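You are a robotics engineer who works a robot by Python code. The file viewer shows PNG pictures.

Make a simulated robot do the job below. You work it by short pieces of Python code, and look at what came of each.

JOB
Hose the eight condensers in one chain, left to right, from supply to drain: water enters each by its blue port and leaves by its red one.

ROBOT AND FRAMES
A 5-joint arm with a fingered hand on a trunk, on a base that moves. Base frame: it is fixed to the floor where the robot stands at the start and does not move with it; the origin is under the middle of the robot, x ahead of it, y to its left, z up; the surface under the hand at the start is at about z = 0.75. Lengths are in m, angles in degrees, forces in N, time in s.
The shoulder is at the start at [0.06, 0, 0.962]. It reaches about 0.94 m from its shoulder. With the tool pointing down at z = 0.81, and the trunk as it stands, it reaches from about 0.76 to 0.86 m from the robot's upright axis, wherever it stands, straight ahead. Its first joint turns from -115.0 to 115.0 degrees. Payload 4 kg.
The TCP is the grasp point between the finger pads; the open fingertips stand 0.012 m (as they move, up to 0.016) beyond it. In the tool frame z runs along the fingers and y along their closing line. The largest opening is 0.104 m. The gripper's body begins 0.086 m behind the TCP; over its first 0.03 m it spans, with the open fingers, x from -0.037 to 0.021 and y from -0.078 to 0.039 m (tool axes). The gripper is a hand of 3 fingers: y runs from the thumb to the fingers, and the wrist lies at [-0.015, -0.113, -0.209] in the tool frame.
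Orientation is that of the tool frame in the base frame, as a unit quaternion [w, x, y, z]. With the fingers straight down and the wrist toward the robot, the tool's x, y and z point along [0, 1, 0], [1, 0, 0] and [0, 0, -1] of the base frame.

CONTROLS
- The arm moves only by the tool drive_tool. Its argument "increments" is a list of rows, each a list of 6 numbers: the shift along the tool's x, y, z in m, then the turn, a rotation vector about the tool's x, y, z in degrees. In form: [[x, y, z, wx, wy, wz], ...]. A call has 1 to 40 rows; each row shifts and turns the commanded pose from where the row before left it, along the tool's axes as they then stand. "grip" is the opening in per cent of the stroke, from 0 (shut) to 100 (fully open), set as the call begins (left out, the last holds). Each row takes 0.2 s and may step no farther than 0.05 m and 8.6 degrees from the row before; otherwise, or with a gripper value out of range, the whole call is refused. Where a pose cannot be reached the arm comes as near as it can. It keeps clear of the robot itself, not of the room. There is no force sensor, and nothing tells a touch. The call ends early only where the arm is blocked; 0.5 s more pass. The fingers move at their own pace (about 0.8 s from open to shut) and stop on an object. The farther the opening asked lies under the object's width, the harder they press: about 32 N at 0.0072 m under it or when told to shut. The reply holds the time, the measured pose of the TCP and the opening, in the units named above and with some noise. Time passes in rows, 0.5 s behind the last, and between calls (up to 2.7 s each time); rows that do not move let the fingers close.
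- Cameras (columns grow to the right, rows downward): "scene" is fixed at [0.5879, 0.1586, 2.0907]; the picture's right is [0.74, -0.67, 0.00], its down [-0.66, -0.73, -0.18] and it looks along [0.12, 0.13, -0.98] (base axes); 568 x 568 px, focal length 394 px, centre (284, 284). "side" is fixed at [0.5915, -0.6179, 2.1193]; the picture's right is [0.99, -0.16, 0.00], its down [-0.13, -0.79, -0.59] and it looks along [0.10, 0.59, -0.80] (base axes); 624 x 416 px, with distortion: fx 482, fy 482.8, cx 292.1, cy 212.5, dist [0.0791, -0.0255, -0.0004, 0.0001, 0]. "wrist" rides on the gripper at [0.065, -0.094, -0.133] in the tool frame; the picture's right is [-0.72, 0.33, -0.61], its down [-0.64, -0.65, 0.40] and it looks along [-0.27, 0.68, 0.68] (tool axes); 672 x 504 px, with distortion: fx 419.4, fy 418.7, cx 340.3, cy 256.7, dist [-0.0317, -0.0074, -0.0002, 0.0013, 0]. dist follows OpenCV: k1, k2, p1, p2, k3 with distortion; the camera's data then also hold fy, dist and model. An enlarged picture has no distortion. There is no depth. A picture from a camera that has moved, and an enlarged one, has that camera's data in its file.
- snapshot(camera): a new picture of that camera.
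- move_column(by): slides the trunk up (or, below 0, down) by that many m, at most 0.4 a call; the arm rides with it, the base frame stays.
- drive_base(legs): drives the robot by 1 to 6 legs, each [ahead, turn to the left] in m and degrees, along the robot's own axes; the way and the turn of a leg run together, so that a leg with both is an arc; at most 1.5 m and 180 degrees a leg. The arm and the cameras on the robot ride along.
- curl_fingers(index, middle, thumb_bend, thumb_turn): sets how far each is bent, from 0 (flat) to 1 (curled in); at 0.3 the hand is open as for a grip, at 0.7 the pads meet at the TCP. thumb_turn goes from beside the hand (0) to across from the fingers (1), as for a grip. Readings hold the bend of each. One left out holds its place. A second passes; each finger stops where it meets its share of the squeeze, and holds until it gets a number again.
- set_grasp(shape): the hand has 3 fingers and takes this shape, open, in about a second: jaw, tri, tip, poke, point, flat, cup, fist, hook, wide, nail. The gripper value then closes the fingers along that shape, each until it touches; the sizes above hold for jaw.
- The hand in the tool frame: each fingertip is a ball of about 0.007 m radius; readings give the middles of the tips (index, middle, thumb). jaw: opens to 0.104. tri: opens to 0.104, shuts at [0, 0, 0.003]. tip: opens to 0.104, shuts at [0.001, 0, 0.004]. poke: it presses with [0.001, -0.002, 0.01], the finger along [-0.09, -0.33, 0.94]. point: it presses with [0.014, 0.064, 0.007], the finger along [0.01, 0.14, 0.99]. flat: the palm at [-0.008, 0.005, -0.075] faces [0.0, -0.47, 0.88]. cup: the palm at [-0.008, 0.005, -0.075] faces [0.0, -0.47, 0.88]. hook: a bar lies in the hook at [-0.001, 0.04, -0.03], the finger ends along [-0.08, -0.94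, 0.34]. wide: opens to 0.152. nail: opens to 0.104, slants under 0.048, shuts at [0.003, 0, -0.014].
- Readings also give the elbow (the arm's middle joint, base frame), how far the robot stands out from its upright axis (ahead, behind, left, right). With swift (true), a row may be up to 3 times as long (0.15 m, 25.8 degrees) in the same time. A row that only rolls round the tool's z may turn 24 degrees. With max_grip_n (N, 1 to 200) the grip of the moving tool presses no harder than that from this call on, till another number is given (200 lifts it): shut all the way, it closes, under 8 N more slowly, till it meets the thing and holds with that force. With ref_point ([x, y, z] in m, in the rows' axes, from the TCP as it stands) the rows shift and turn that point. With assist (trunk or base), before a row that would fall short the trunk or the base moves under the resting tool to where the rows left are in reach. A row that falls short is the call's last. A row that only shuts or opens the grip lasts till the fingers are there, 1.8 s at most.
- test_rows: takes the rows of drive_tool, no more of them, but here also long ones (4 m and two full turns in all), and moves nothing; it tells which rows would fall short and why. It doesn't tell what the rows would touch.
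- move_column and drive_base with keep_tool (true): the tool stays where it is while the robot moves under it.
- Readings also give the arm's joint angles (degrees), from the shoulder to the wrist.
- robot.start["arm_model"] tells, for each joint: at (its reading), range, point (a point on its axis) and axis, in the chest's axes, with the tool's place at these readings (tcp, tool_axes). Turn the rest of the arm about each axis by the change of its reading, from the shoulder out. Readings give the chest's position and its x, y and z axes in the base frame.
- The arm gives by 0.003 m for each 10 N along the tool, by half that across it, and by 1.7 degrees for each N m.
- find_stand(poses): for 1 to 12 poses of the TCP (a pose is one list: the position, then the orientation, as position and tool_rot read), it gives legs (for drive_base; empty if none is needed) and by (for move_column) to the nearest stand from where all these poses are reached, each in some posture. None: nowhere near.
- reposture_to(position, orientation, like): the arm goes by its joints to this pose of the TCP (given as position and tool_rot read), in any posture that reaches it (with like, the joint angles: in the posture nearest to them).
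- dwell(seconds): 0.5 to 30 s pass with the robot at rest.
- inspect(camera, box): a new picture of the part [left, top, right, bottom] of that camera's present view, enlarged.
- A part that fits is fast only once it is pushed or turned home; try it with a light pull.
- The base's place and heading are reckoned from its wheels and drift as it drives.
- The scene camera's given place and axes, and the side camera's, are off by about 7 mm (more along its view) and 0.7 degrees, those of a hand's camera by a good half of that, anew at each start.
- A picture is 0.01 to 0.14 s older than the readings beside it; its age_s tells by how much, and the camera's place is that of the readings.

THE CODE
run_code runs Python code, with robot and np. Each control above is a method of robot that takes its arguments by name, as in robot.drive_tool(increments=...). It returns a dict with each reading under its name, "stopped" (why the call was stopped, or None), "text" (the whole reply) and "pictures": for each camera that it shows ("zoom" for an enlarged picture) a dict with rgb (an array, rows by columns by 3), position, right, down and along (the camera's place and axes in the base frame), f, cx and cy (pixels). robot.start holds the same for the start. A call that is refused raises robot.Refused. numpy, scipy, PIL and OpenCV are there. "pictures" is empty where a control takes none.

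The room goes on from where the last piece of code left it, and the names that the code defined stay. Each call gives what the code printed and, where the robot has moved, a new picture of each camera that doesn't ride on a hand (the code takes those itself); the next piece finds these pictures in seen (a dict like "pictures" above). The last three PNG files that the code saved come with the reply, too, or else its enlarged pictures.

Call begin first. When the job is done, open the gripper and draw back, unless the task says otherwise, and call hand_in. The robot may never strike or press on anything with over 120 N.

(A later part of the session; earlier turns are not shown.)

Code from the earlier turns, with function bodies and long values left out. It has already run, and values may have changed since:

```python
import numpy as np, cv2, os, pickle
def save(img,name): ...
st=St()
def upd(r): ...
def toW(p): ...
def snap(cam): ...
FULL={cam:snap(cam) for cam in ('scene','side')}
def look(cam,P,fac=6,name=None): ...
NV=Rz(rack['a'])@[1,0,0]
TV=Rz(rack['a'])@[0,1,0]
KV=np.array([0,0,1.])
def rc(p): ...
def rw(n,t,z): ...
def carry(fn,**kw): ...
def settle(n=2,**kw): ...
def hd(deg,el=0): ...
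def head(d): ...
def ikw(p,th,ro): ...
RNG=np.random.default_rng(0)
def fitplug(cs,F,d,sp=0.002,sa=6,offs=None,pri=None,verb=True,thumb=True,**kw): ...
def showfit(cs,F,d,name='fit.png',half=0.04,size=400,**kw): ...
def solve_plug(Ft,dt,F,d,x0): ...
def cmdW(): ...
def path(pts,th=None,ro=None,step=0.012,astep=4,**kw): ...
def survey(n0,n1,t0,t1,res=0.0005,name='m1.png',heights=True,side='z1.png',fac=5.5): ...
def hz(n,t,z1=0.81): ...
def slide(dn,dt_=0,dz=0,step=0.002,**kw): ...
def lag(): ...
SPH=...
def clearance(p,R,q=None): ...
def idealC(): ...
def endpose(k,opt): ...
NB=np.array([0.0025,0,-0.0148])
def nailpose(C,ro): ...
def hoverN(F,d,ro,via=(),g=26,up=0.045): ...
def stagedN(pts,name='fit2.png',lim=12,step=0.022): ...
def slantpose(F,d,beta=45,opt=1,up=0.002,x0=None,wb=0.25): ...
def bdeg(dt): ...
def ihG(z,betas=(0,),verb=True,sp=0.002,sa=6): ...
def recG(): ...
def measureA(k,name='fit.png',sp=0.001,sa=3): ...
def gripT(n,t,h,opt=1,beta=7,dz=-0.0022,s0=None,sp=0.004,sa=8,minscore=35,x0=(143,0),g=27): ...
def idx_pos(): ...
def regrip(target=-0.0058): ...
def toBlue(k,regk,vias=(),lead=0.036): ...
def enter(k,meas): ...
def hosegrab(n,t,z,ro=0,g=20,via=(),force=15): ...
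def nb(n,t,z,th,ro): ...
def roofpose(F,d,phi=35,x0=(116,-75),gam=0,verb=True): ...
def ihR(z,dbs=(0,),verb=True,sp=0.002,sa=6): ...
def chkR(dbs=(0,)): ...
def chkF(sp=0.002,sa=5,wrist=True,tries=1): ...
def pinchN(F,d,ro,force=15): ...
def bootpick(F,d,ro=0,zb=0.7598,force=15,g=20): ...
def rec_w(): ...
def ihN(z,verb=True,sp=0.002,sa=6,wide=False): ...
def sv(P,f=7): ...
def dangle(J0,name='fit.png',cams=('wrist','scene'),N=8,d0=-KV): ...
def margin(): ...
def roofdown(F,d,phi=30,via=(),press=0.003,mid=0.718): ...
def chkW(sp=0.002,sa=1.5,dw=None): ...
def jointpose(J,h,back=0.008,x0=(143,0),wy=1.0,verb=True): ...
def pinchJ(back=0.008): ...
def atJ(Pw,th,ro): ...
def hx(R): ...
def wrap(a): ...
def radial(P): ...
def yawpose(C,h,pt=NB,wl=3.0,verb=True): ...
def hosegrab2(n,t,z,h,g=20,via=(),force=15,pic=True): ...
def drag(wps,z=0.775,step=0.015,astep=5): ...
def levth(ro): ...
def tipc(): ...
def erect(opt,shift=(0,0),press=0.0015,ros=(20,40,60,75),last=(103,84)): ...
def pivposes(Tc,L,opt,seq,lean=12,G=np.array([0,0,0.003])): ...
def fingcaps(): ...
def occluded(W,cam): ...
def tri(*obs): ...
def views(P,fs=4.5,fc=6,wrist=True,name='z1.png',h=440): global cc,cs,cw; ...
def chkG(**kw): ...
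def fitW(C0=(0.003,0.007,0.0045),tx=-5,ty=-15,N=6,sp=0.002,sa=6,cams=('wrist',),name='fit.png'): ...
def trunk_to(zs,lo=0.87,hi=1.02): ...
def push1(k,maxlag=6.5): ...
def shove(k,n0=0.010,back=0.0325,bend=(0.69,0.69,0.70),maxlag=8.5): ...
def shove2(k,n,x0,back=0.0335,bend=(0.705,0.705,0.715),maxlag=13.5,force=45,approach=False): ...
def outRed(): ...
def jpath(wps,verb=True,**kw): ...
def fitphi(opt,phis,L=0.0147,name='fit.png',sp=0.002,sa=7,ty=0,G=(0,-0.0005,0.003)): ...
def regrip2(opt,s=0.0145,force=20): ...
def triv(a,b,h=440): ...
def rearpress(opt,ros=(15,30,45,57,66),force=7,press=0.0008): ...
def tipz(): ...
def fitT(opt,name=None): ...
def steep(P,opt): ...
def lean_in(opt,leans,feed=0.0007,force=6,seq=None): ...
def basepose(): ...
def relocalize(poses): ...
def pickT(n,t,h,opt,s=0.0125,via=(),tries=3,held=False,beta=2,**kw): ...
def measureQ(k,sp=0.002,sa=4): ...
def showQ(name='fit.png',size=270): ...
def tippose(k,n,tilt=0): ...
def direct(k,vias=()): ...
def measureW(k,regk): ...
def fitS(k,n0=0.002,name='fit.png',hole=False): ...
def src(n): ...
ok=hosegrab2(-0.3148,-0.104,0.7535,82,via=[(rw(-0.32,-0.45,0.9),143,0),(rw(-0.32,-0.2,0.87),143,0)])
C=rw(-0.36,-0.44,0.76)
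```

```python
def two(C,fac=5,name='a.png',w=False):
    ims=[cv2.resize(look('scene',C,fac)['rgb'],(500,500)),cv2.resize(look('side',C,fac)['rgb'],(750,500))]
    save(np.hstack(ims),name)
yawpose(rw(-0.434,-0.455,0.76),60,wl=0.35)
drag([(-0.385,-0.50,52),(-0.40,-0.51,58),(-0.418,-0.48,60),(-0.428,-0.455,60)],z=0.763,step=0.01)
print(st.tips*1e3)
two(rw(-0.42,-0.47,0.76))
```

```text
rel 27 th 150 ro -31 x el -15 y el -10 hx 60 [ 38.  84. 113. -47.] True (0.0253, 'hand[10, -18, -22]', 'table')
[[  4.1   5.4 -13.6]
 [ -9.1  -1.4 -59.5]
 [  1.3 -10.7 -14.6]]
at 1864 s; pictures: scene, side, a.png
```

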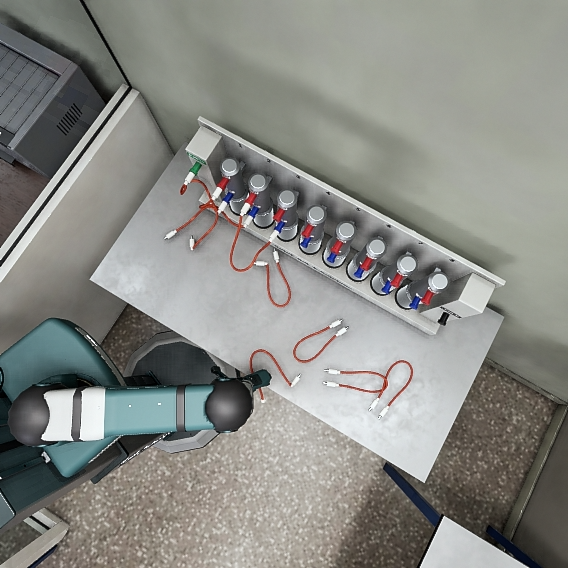

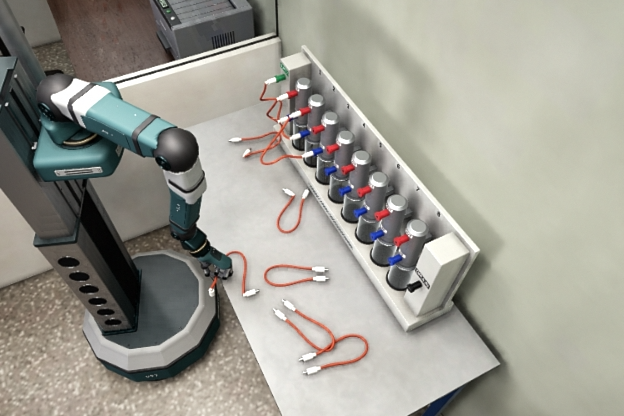

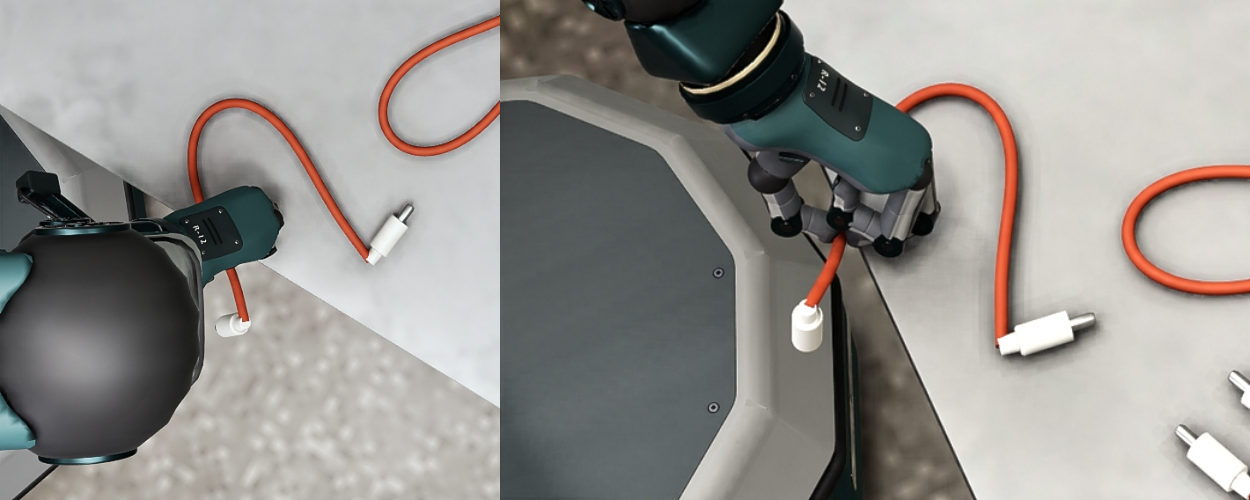

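```python
upd(robot.dwell(seconds=2))
J0=rw(-0.459,-0.50,0.745)
cs=[look(c,J0-0.02*KV,7) for c in ('scene','side')]
save(np.hstack([cv2.resize(cs[0]['rgb'],(500,500)),cv2.resize(cs[1]['rgb'],(750,500))]),'a.png')
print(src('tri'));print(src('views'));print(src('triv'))
print(rc(FULL['scene']['position']),rc(FULL['side']['position']))
```

```text
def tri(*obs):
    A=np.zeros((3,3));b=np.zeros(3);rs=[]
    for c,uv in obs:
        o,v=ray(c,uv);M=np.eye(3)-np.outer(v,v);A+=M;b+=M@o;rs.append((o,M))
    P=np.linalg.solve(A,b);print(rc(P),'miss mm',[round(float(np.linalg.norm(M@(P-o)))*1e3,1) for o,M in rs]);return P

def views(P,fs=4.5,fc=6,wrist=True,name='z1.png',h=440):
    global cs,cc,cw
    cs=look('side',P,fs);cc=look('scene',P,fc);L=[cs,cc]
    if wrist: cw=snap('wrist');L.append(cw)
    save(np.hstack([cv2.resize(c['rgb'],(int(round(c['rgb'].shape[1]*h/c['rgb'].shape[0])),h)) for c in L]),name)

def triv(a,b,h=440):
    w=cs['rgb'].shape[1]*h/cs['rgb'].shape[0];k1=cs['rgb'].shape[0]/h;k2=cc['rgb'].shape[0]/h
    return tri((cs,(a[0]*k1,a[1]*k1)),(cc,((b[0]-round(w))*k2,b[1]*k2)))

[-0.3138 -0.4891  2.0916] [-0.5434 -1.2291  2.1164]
at 1867 s; pictures: scene, side, a.png
```

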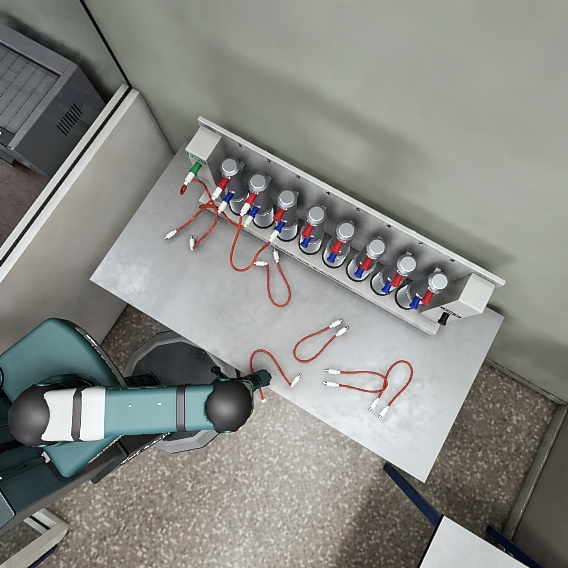

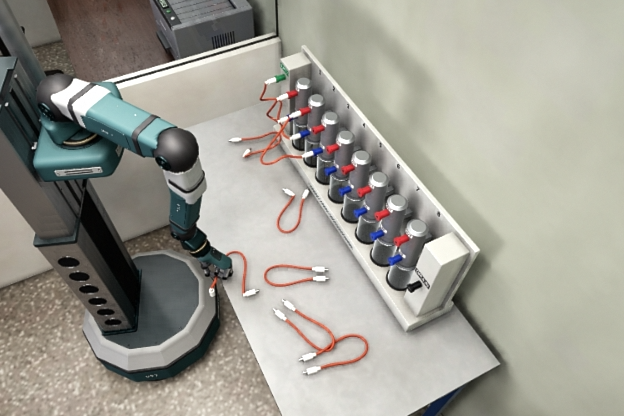

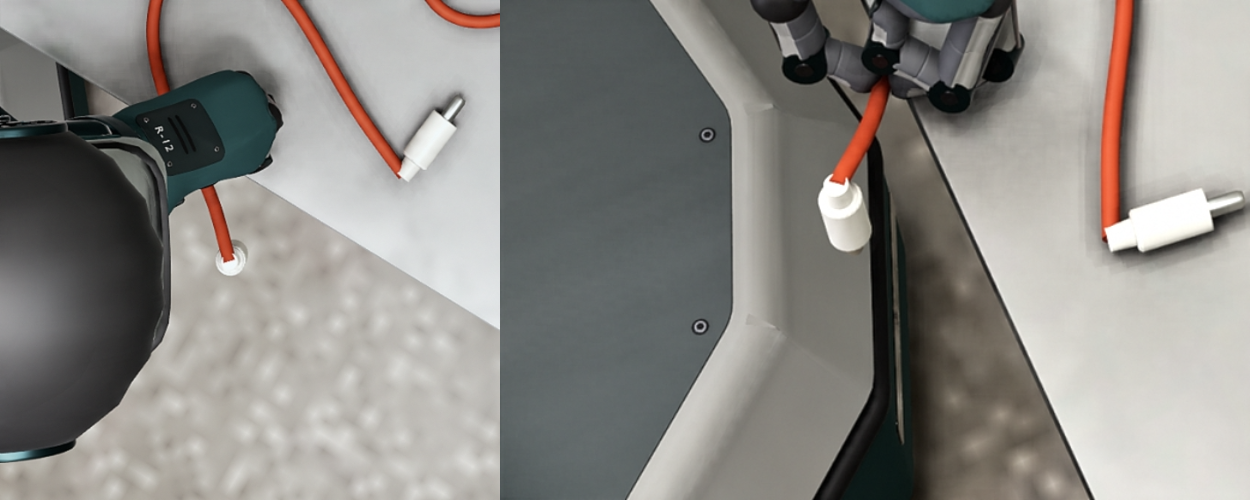

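```python
def hangfit(J0,name='fit.png',spread=0.008,N=7,cams=('side','scene')):
    cs=[look(c,J0-0.022*KV,7) for c in cams];best=None
    pr=lambda C,d:(d[:,0]**2+d[:,1]**2)/0.12**2
    for i in range(N):
        d=-KV;F=J0+RNG.normal(0,spread*0.5,3)*(i>0)+0.0375*d
        F1,d1=fitplug(cs,F,d,0.004,6,verb=False,pri=pr,thumb=False)
        if best is None or st.score>best[0]: best=(st.score,F1,d1)
        if best[0]>120: break
    _,F,d=best;F,d=fitplug(cs,F,d,0.001,3,verb=False,pri=pr,thumb=False);showfit(cs,F,d,name);st.sw=st.score;print('score %.0f'%st.score,'F',rc(F),'J',rc(F-0.0375*d),head(d));return F,d
J=tri((cs[0],(231*568/500,258*568/500)),(cs[1],((838-500)*624/750,184*416/500)))
F,d=hangfit(J)
```

```text
[-0.4625 -0.494   0.7723] miss mm [0.5, 0.5]
score 105 F [-0.4639 -0.4941  0.7365] J [-0.4641 -0.4943  0.774 ] (np.float64(36.8), np.float64(-89.7))
at 1867 s; pictures: fit.png
```

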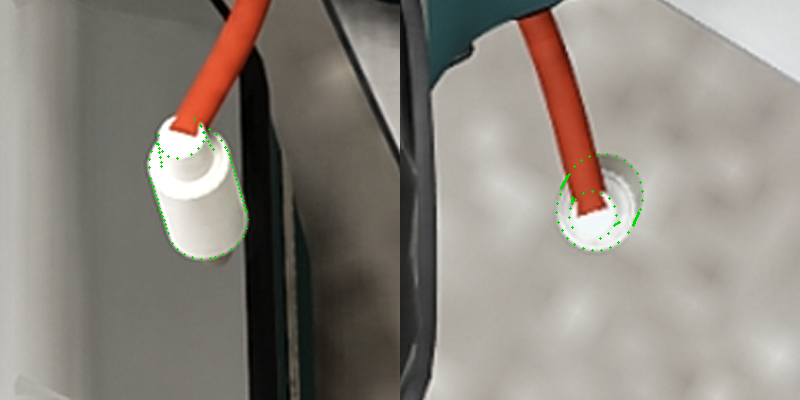

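```python
slide(0.002,0,-0.005,step=0.003);print(lag())
settle(3,grip=8,max_grip_n=7);settle(2,grip=22)
two(rw(-0.42,-0.47,0.76),name='b.png')
slide(0,0,0.06,step=0.012)
upd(robot.dwell(seconds=1.5))
two(rw(-0.42,-0.47,0.76))
```

```text
(array([ 0.7, -1.6,  2.9]), array([-0.2, -0.1,  0.2]))
at 1874 s; pictures: scene, side, b.png, a.png
```

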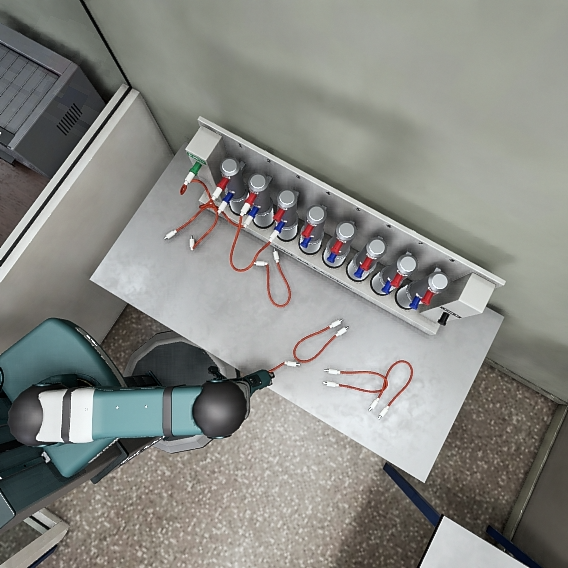

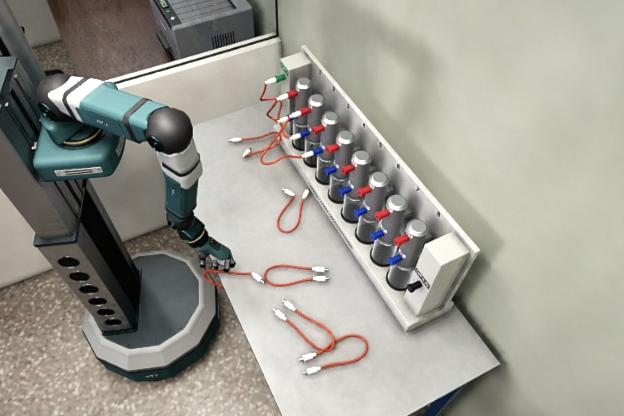

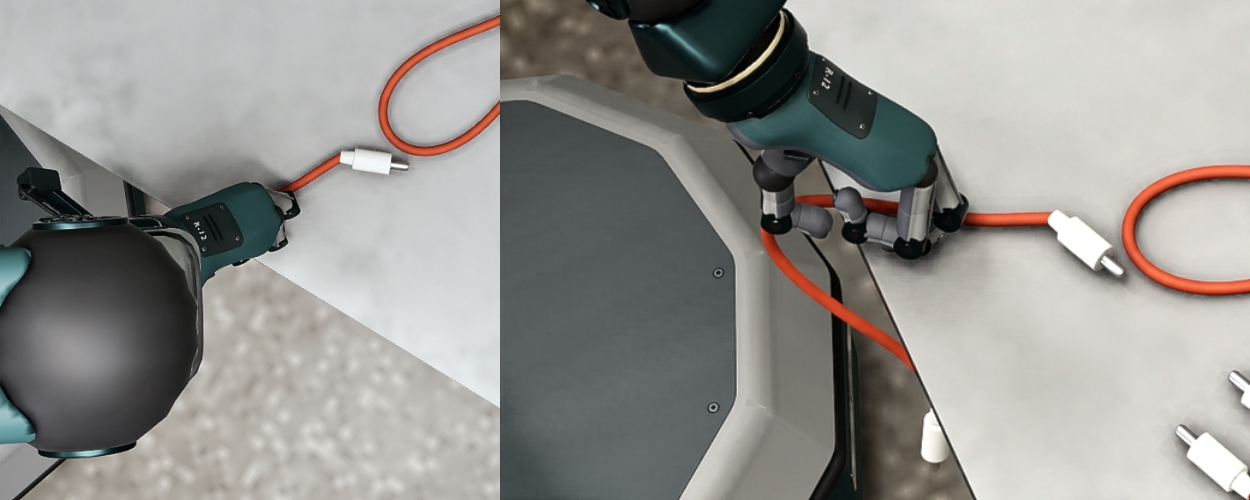

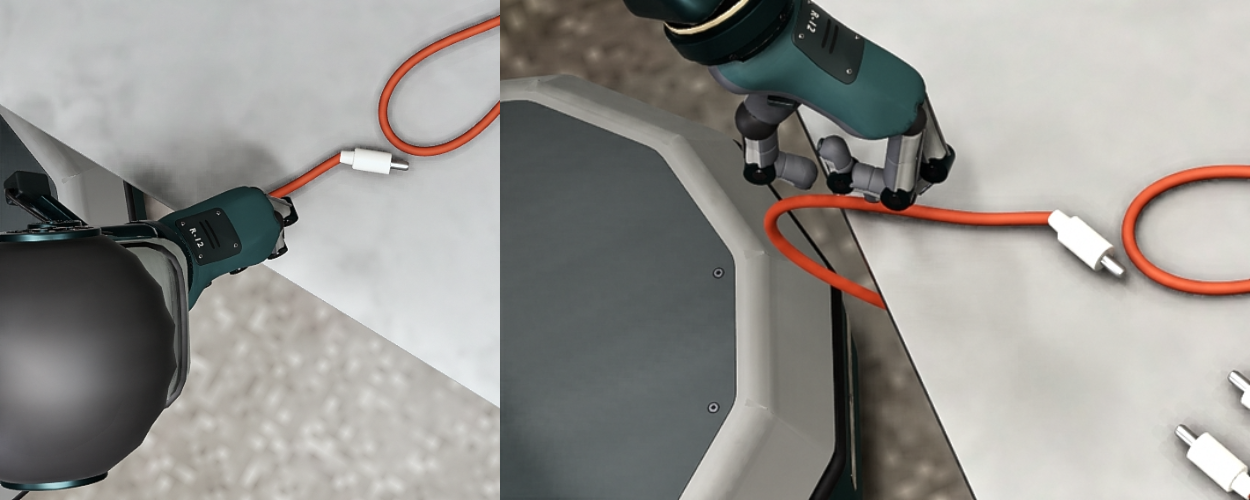

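```python
path([(rw(-0.36,-0.36,0.86),143,0)],step=0.03,astep=7)
survey(-0.52,-0.24,-0.60,-0.34,side=None)
two(rw(-0.42,-0.47,0.74),fac=4.5)
```

```text
at 1876 s; pictures: scene, side, m1.png, a.png
```

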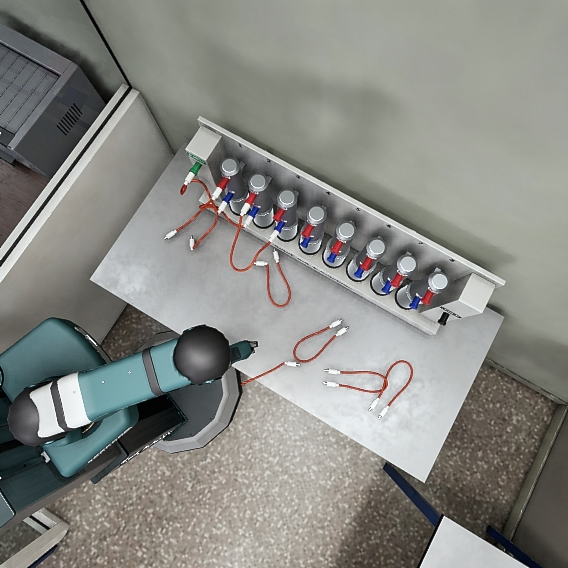

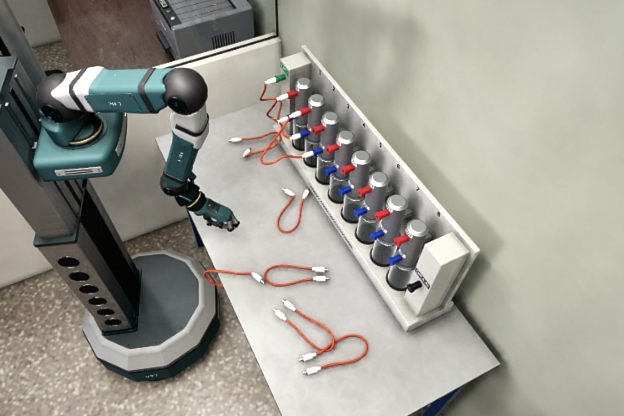

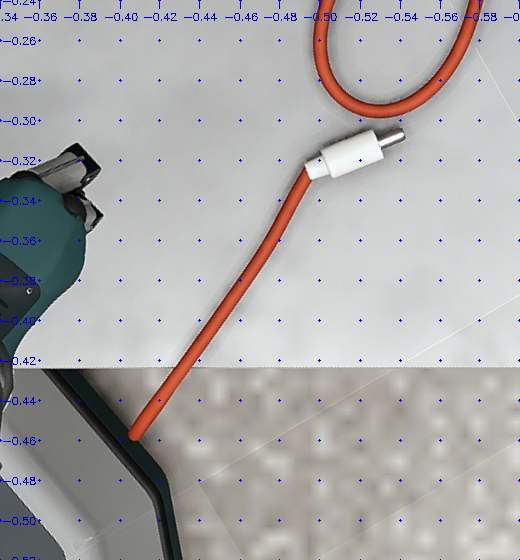

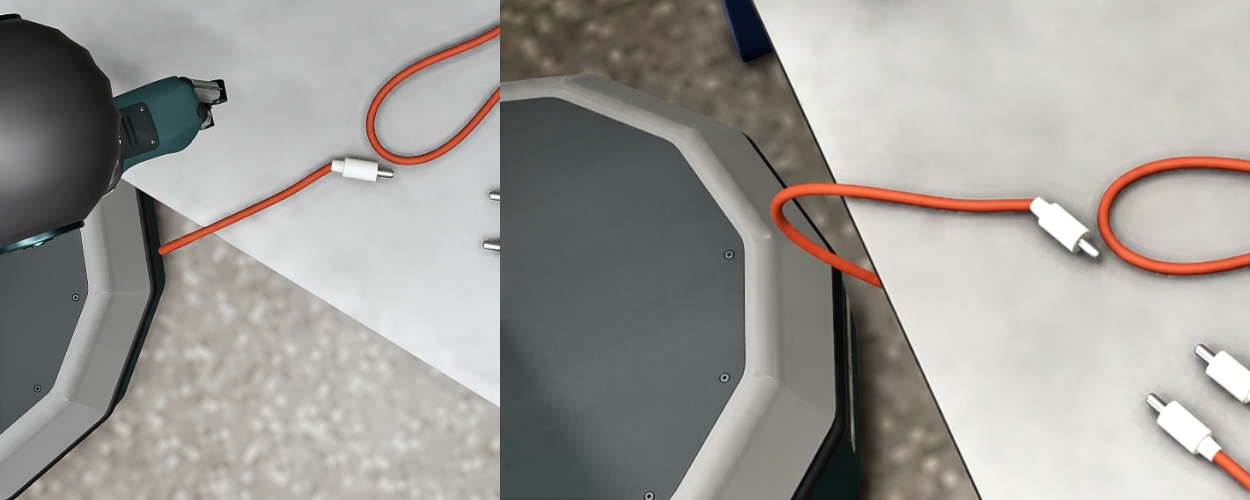

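```python
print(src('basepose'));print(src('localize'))
path([(rw(-0.25,-0.25,1.0),135,0),(rw(-0.16,-0.2,1.16),120,0)],step=0.03,astep=7);print(st.q.round(),st.worst)
basepose()
```

```text
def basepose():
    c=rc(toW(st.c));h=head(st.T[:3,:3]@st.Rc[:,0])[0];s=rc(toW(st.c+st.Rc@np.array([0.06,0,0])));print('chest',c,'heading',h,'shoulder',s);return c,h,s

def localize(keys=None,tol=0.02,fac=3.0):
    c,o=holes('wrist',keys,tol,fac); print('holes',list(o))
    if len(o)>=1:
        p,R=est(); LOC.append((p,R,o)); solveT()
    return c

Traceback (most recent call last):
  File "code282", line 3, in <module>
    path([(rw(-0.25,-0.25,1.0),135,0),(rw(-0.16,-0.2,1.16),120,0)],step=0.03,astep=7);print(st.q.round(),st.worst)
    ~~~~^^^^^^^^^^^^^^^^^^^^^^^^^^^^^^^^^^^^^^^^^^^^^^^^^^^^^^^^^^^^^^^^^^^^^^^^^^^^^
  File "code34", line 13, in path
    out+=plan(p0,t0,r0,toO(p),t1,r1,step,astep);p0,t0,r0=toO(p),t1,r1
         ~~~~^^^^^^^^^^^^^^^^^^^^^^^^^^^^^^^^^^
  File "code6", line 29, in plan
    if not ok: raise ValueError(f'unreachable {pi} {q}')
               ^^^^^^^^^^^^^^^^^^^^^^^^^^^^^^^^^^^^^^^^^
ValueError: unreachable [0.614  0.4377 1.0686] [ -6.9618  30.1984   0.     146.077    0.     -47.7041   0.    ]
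at 1876 s; pictures: none, as the robot has not moved
```

```python
for P,th in ((rw(-0.2,-0.42,1.0),135),(rw(-0.2,-0.45,1.14),120)): print(ikw(P,th,0)[1].round())
path([(rw(-0.2,-0.42,1.0),135,0),(rw(-0.2,-0.45,1.14),120,0)],step=0.03,astep=7);print(st.q.round(),st.worst)
c,h,s=basepose()
```

```text
[ 14.  45.   0. 125.   0. -35.   0.]
[ 17.  26.   0. 134.   0. -40.   0.]
[ 17.  26.   0. 134.   0. -40.   0.] (0.1399, 'hand[6, -32, -14]', 'table')
chest [-0.6853 -0.1315  1.3215] heading -19.5 shoulder [-0.6288 -0.1515  1.3215]
at 1879 s; pictures: scene, side
```

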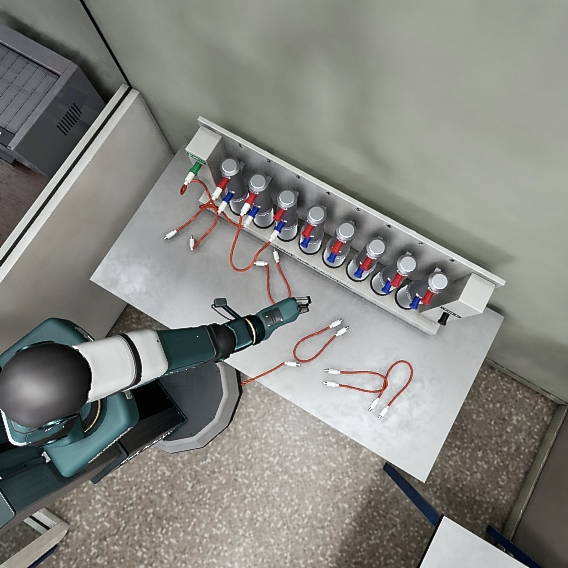

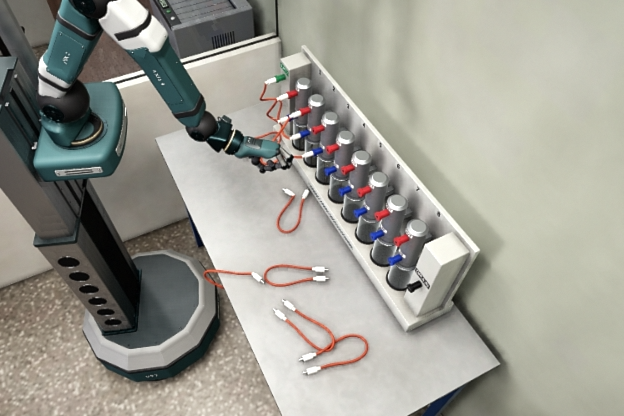

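```python
def swing(hdg,r=0.52,z=1.14,th=120,ro=0):
    c,h,s=basepose();S=rw(*s);P=toW(st.cp);h0=radial(P);hs=np.linspace(h0,h0+wrap(hdg-h0),max(2,int(abs(wrap(hdg-h0))/15)+1))[1:]
    pts=[]
    for x in hs:
        Q=S+r*hd(x);Q[2]=z;pts.append((Q,th,ro))
    path(pts,step=0.04,astep=7)
c,h,s=basepose()
carry(robot.drive_base,legs=[[0,-90-h]]);swing(-45)
carry(robot.drive_base,legs=[[0.58,0],[0,70]]);basepose()
```

```text
chest [-0.6853 -0.1315  1.3215] heading -19.5 shoulder [-0.6288 -0.1515  1.3215]
chest [-0.6855 -0.1315  1.3215] heading -93.1 shoulder [-0.6888 -0.1914  1.3215]
chest [-0.7176 -0.7043  1.3198] heading -22.2 shoulder [-0.662  -0.7269  1.3198]
at 1893 s; pictures: scene, side
```

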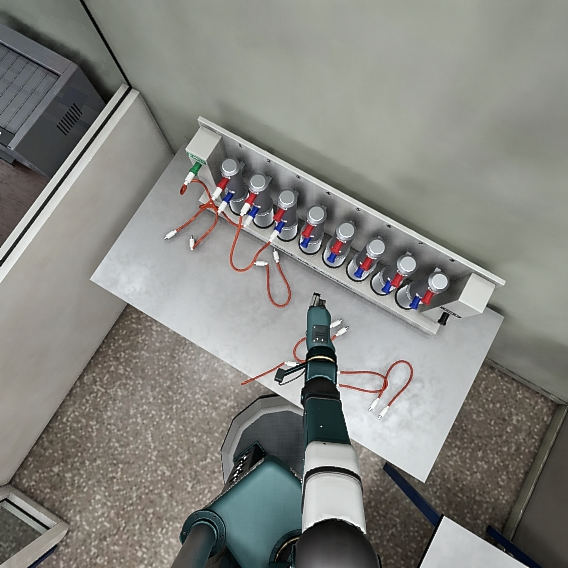

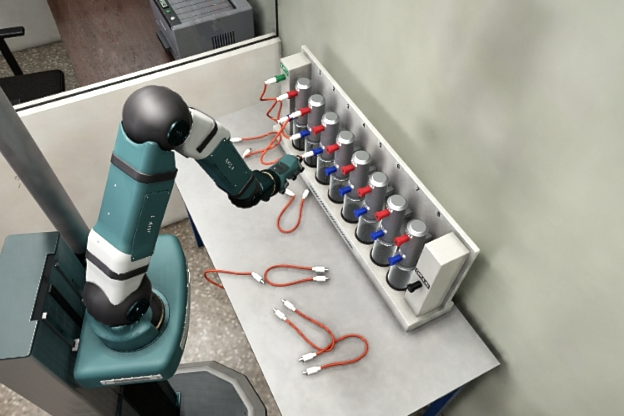

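```python
relocalize([(-0.18,-0.50,1.02,127),(-0.18,-0.66,1.02,127),(-0.2,-0.40,1.02,127)])
basepose()
survey(-0.52,-0.24,-0.60,-0.34,side=None)
```

```text
holes ['b4', 'r4', 'b5', 'b7']
T [0.0138 0.0008 0.0002 0.5419] cost 0.5 views 1 tcp shift mm [8.  9.3 0.2] base [-0.7043 -0.7043  1.32  ]
holes ['b5', 'b6', 'r6', 'b7', 'r7']
T [0.0141 0.0008 0.0005 0.5428] cost 1.8 views 2 tcp shift mm [0.4 0.  0.3] base [-0.7042 -0.7046  1.3203]
holes ['r3', 'b6']
T [0.0142 0.0012 0.0006 0.5389] cost 3.4 views 3 tcp shift mm [0.1 0.3 0. ] base [-0.7041 -0.7042  1.3204]
chest [-0.7041 -0.7042  1.3204] heading -21.5 shoulder [-0.6483 -0.7262  1.3204]
at 1900 s; pictures: scene, side, m1.png
```

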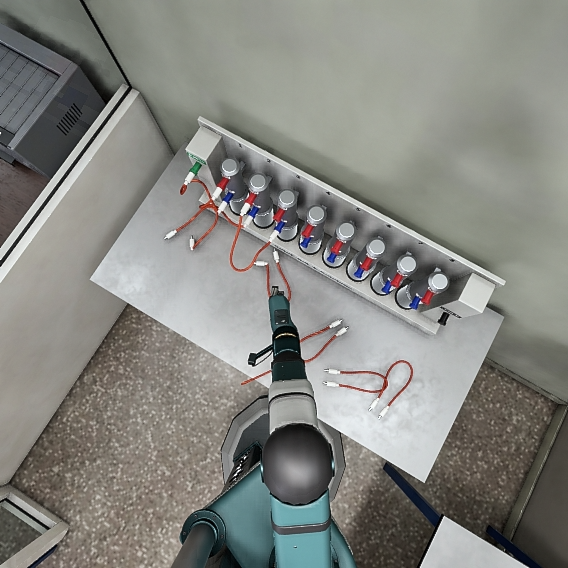

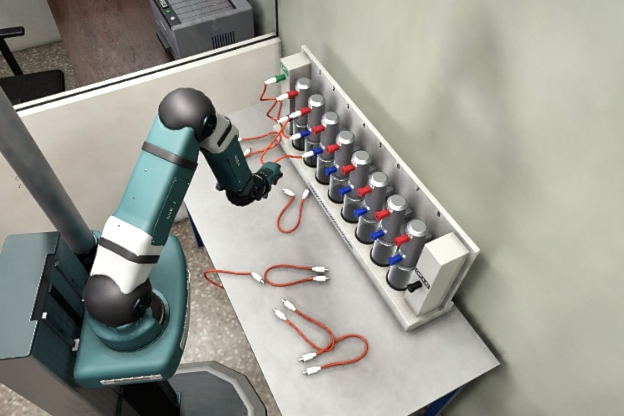

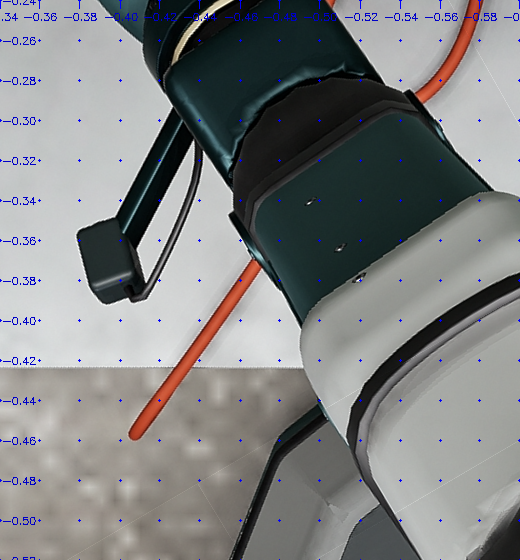

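```python
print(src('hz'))
for n,t in ((-0.34,-0.486),(-0.36,-0.474),(-0.38,-0.460),(-0.41,-0.4385)):
    try: print(n,t,hz(n,t))
    except Exception as e: print(e)
```

```text
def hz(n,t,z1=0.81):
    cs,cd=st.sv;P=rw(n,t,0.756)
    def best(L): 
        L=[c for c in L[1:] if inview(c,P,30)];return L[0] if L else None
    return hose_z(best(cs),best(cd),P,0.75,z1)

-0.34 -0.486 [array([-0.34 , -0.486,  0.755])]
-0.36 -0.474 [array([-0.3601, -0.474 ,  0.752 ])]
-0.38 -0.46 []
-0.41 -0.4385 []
at 1900 s; pictures: none, as the robot has not moved
```

```python
ok=hosegrab2(-0.367,-0.469,0.7535,146,via=[(rw(-0.30,-0.44,0.9),140,0)],force=20)
print(ok)
```

```text
rel 14 th 142 ro -18 x el -11 y el -0 hx 146 [-63.  87. 111. -57.] True (0.0048, 'hand[6, -32, -14]', 'table')
lag 0.4 [1.5 1.1 2.2]
gap 0.0 [[4.2, 2.5, -12.2], [-7.7, -2.1, -57.6], [1.8, -13.7, -14.3]]
True
at 1909 s; pictures: scene, side, w.png
```

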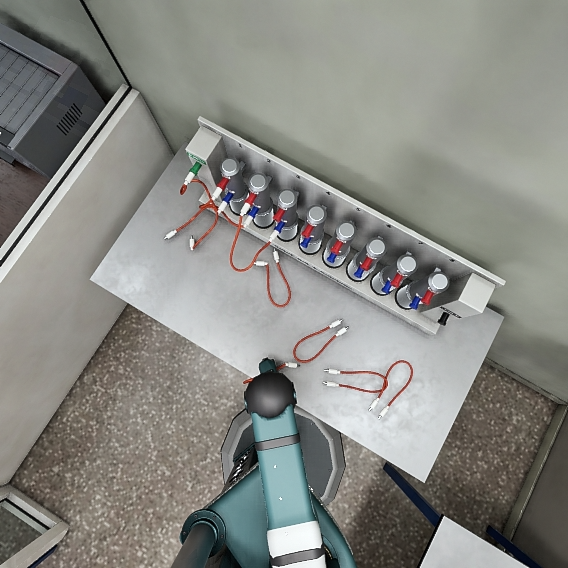

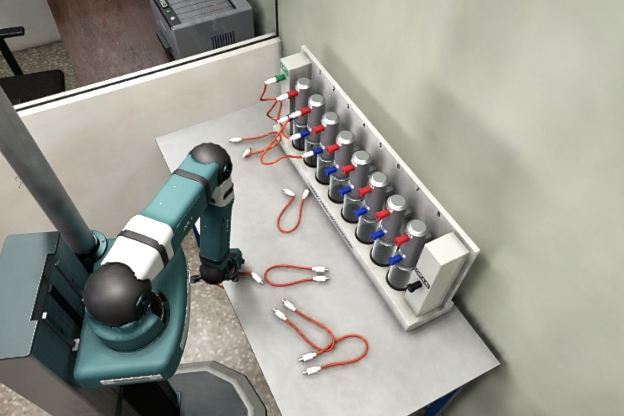

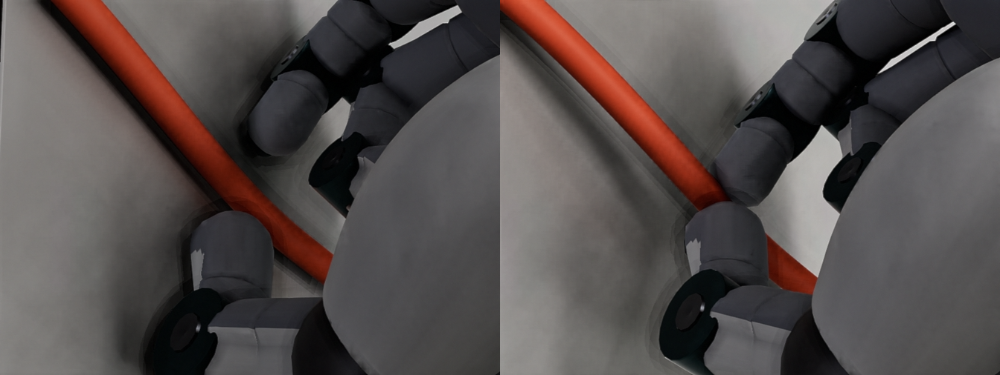

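```python
p0=toW(st.cp)
path([p0+0.025*hd(146)+0.03*KV,p0+0.05*hd(146)+0.07*KV],step=0.008);print(st.tips*1e3)
a=snap('wrist')['rgb']
two(rw(-0.42,-0.45,0.76),fac=3.5);save(a,'b.png')
```

```text
[[  4.2   2.5 -12.2]
 [ -8.   -1.5 -59.1]
 [  1.8 -13.7 -14.3]]
at 1913 s; pictures: scene, side, a.png, b.png
```

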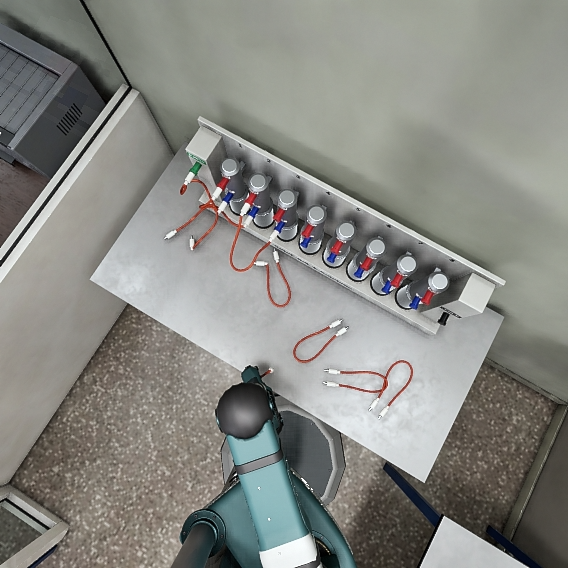

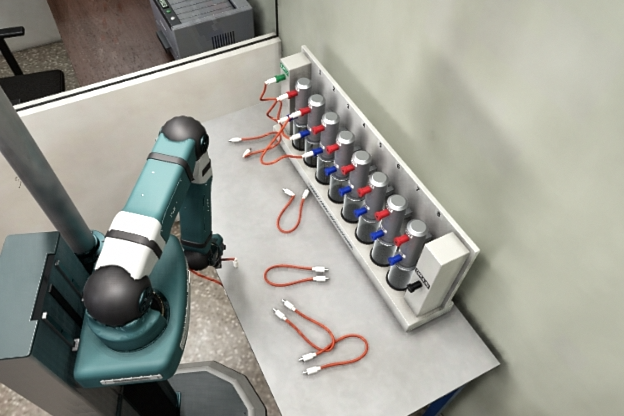

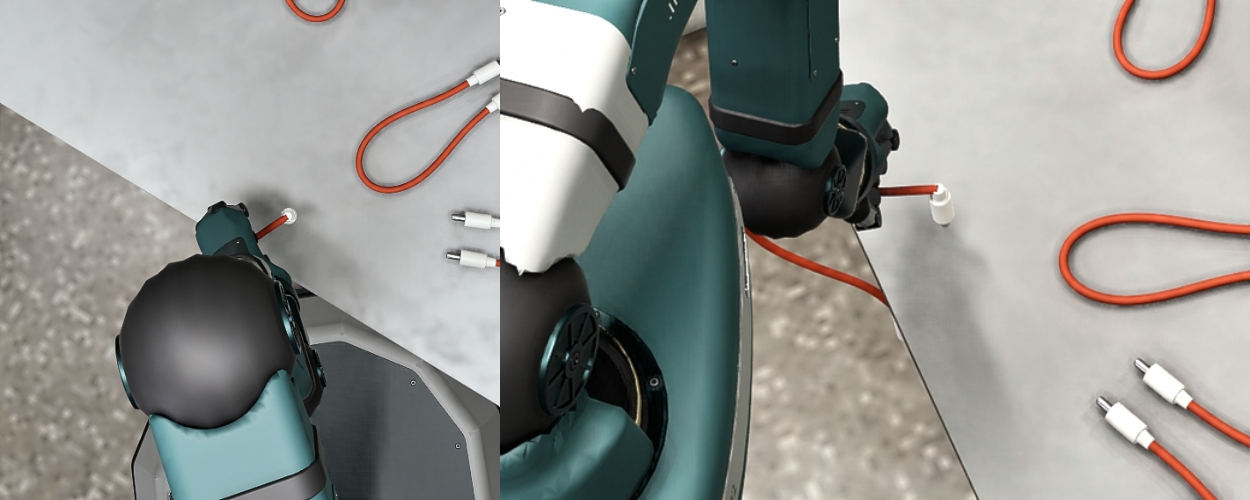

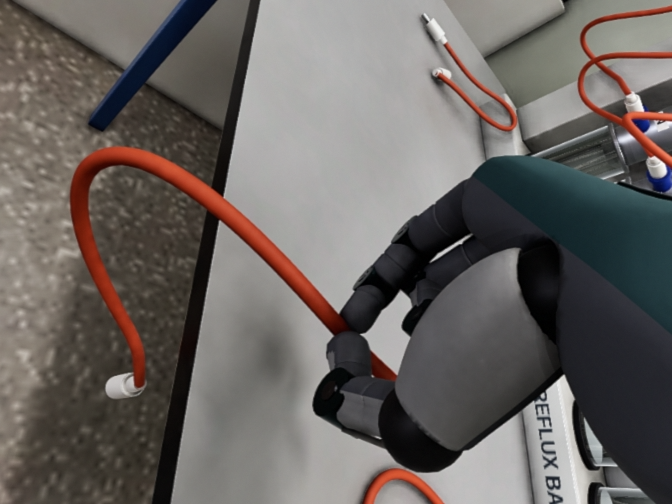

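```python
p0=toW(st.cp);print(rc(p0))
path([p0-0.018*NV+0.012*TV+0.02*KV,p0-0.018*NV+0.03*TV+0.16*KV],step=0.012);print(st.tips*1e3,st.q.round())
a=snap('wrist')['rgb']
two(rw(-0.42,-0.42,0.86),fac=3.5);save(a,'b.png')
```

```text
[-0.404  -0.4441  0.8274]
[[  4.2   2.5 -12.2]
 [ -8.   -1.5 -59.1]
 [  1.8 -13.7 -14.3]] [-75.  41.   0. 142.   0. -42. -18.]
at 1916 s; pictures: scene, side, a.png, b.png
```

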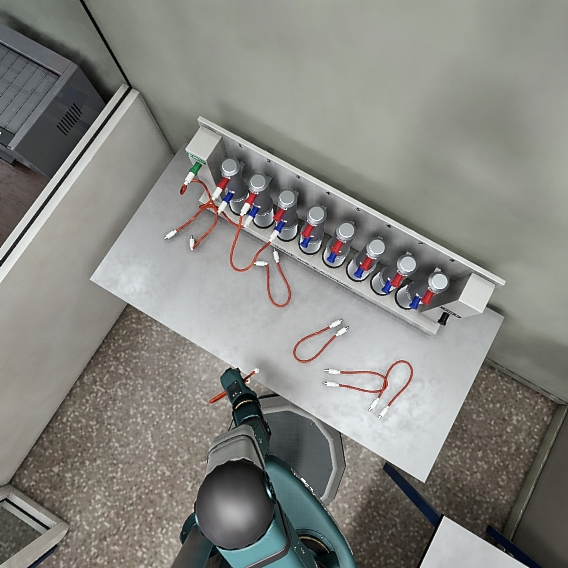

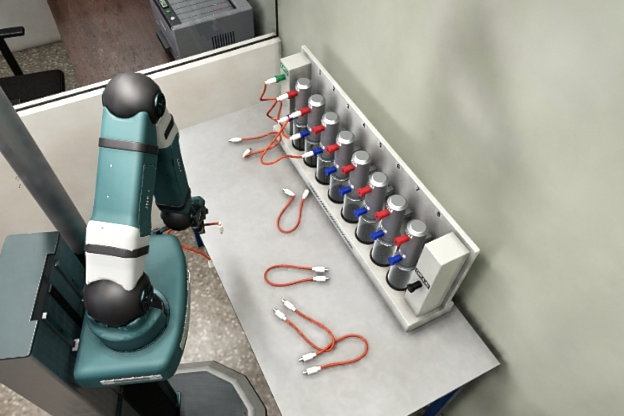

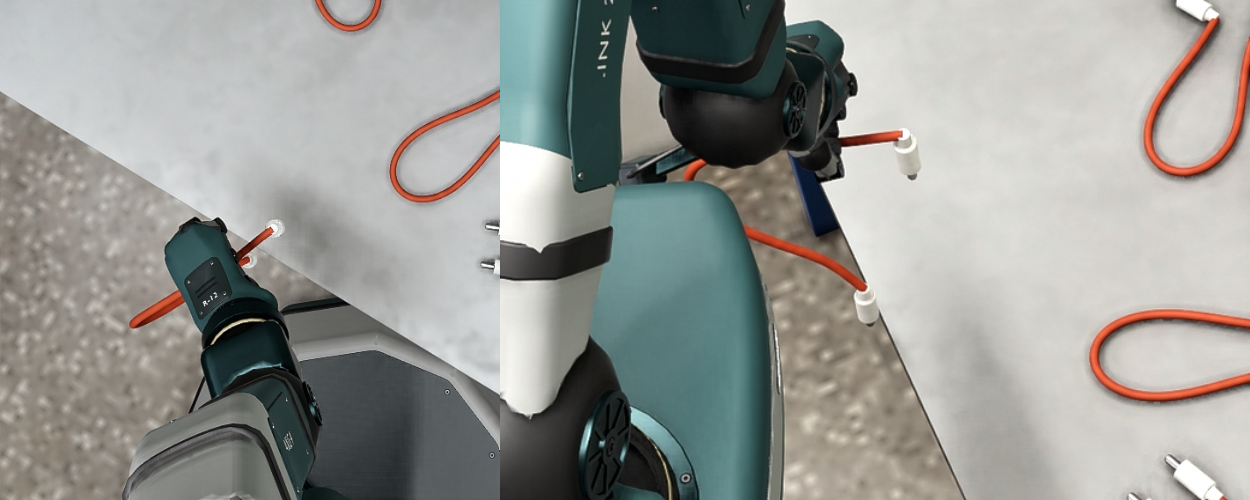

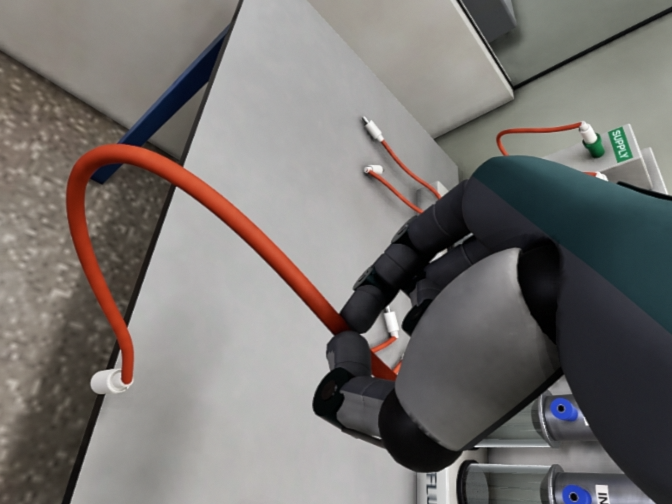

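```python
p0=toW(st.cp)
path([p0+0.02*KV+0.03*hd(50)],step=0.012)
drag([(-0.33,-0.36,140,0.985),(-0.26,-0.21,122,0.985)],step=0.02)
upd(robot.dwell(seconds=1.0));a=snap('wrist')['rgb']
drag([(-0.265,-0.21,118,0.93),(-0.29,-0.215,115,0.86),(-0.32,-0.225,113,0.80),(-0.33,-0.23,113,0.764)],step=0.012);print(st.tips*1e3,st.worst)
save(np.hstack([a,snap('wrist')['rgb']]),'b.png');two(rw(-0.29,-0.19,0.76),fac=4)
```

```text
[[  4.2   2.5 -12.2]
 [ -8.   -1.5 -59.1]
 [  1.8 -13.7 -14.3]] (0.0156, 'hand[-8, -30, -14]', 'table')
at 1929 s; pictures: scene, side, b.png, a.png
```

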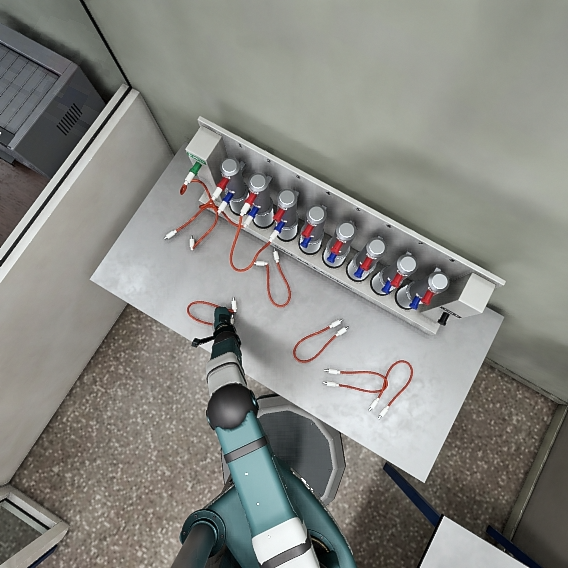

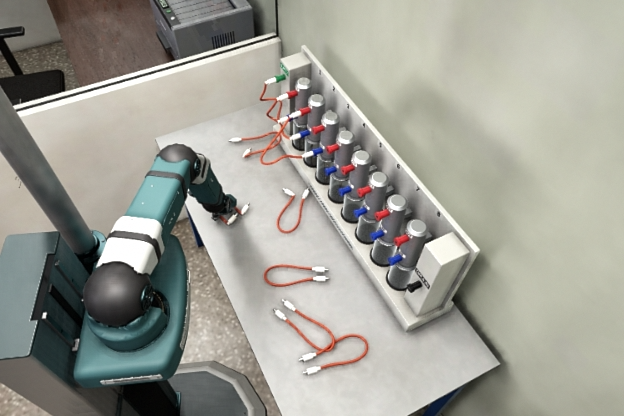

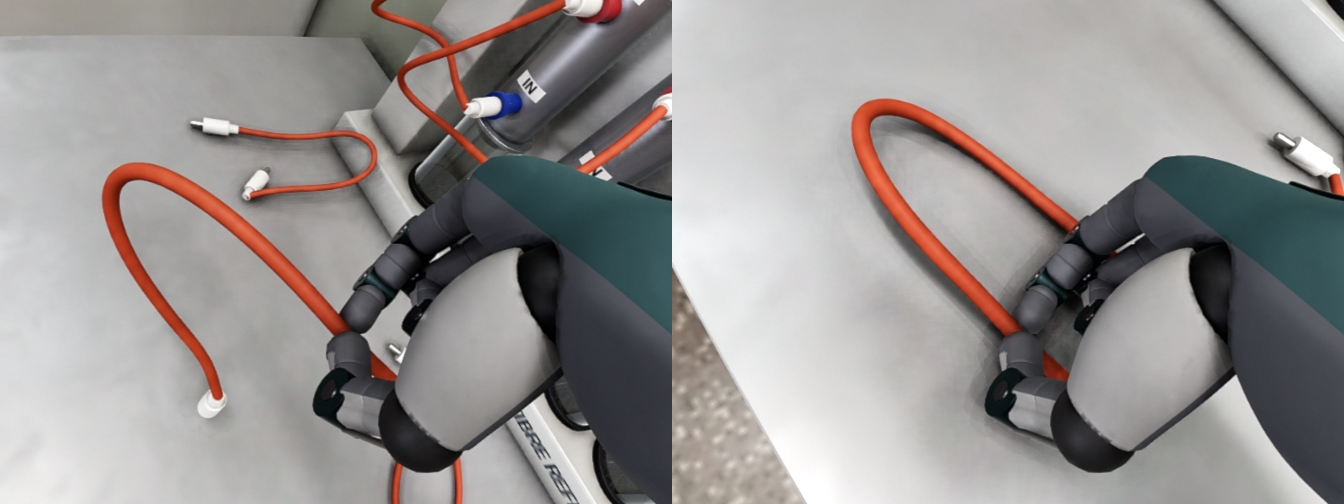

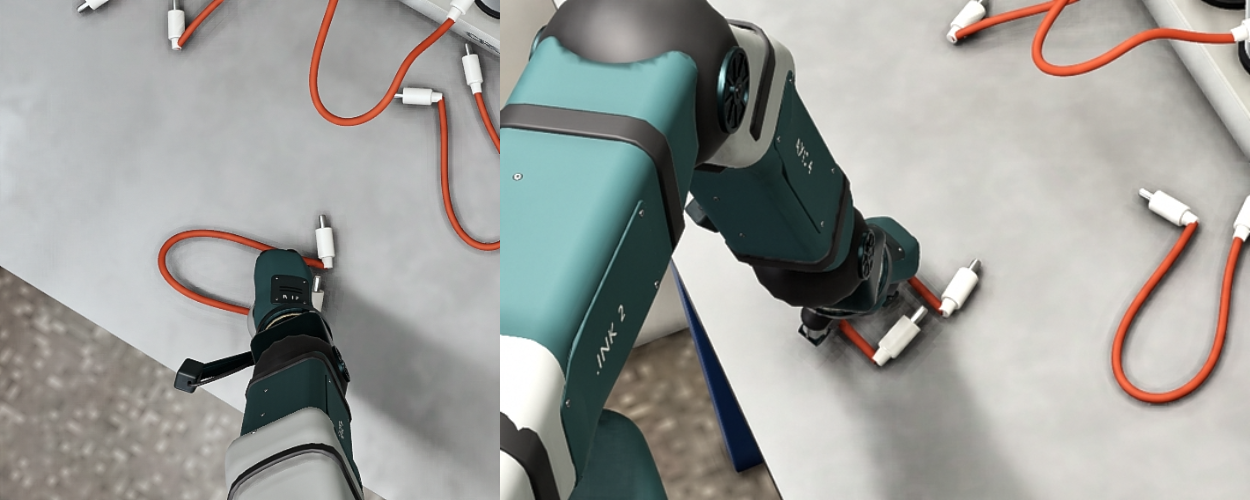

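```python
drag([(-0.32,-0.225,122,0.79),(-0.31,-0.225,125,0.815)],step=0.008)
upd(robot.dwell(seconds=3))
p,R=cmdW();J0=p+R@NB-0.05*R[:,0];print(rc(J0))
two(J0-0.02*KV,fac=6)
F,d=hangfit(J0,spread=0.015,N=10)
```

```text
[-0.2818 -0.2651  0.8048]
score 99 F [-0.2809 -0.2611  0.7644] J [-0.2814 -0.2668  0.8014] (np.float64(84.9), np.float64(-81.2))
at 1937 s; pictures: scene, side, a.png, fit.png
```

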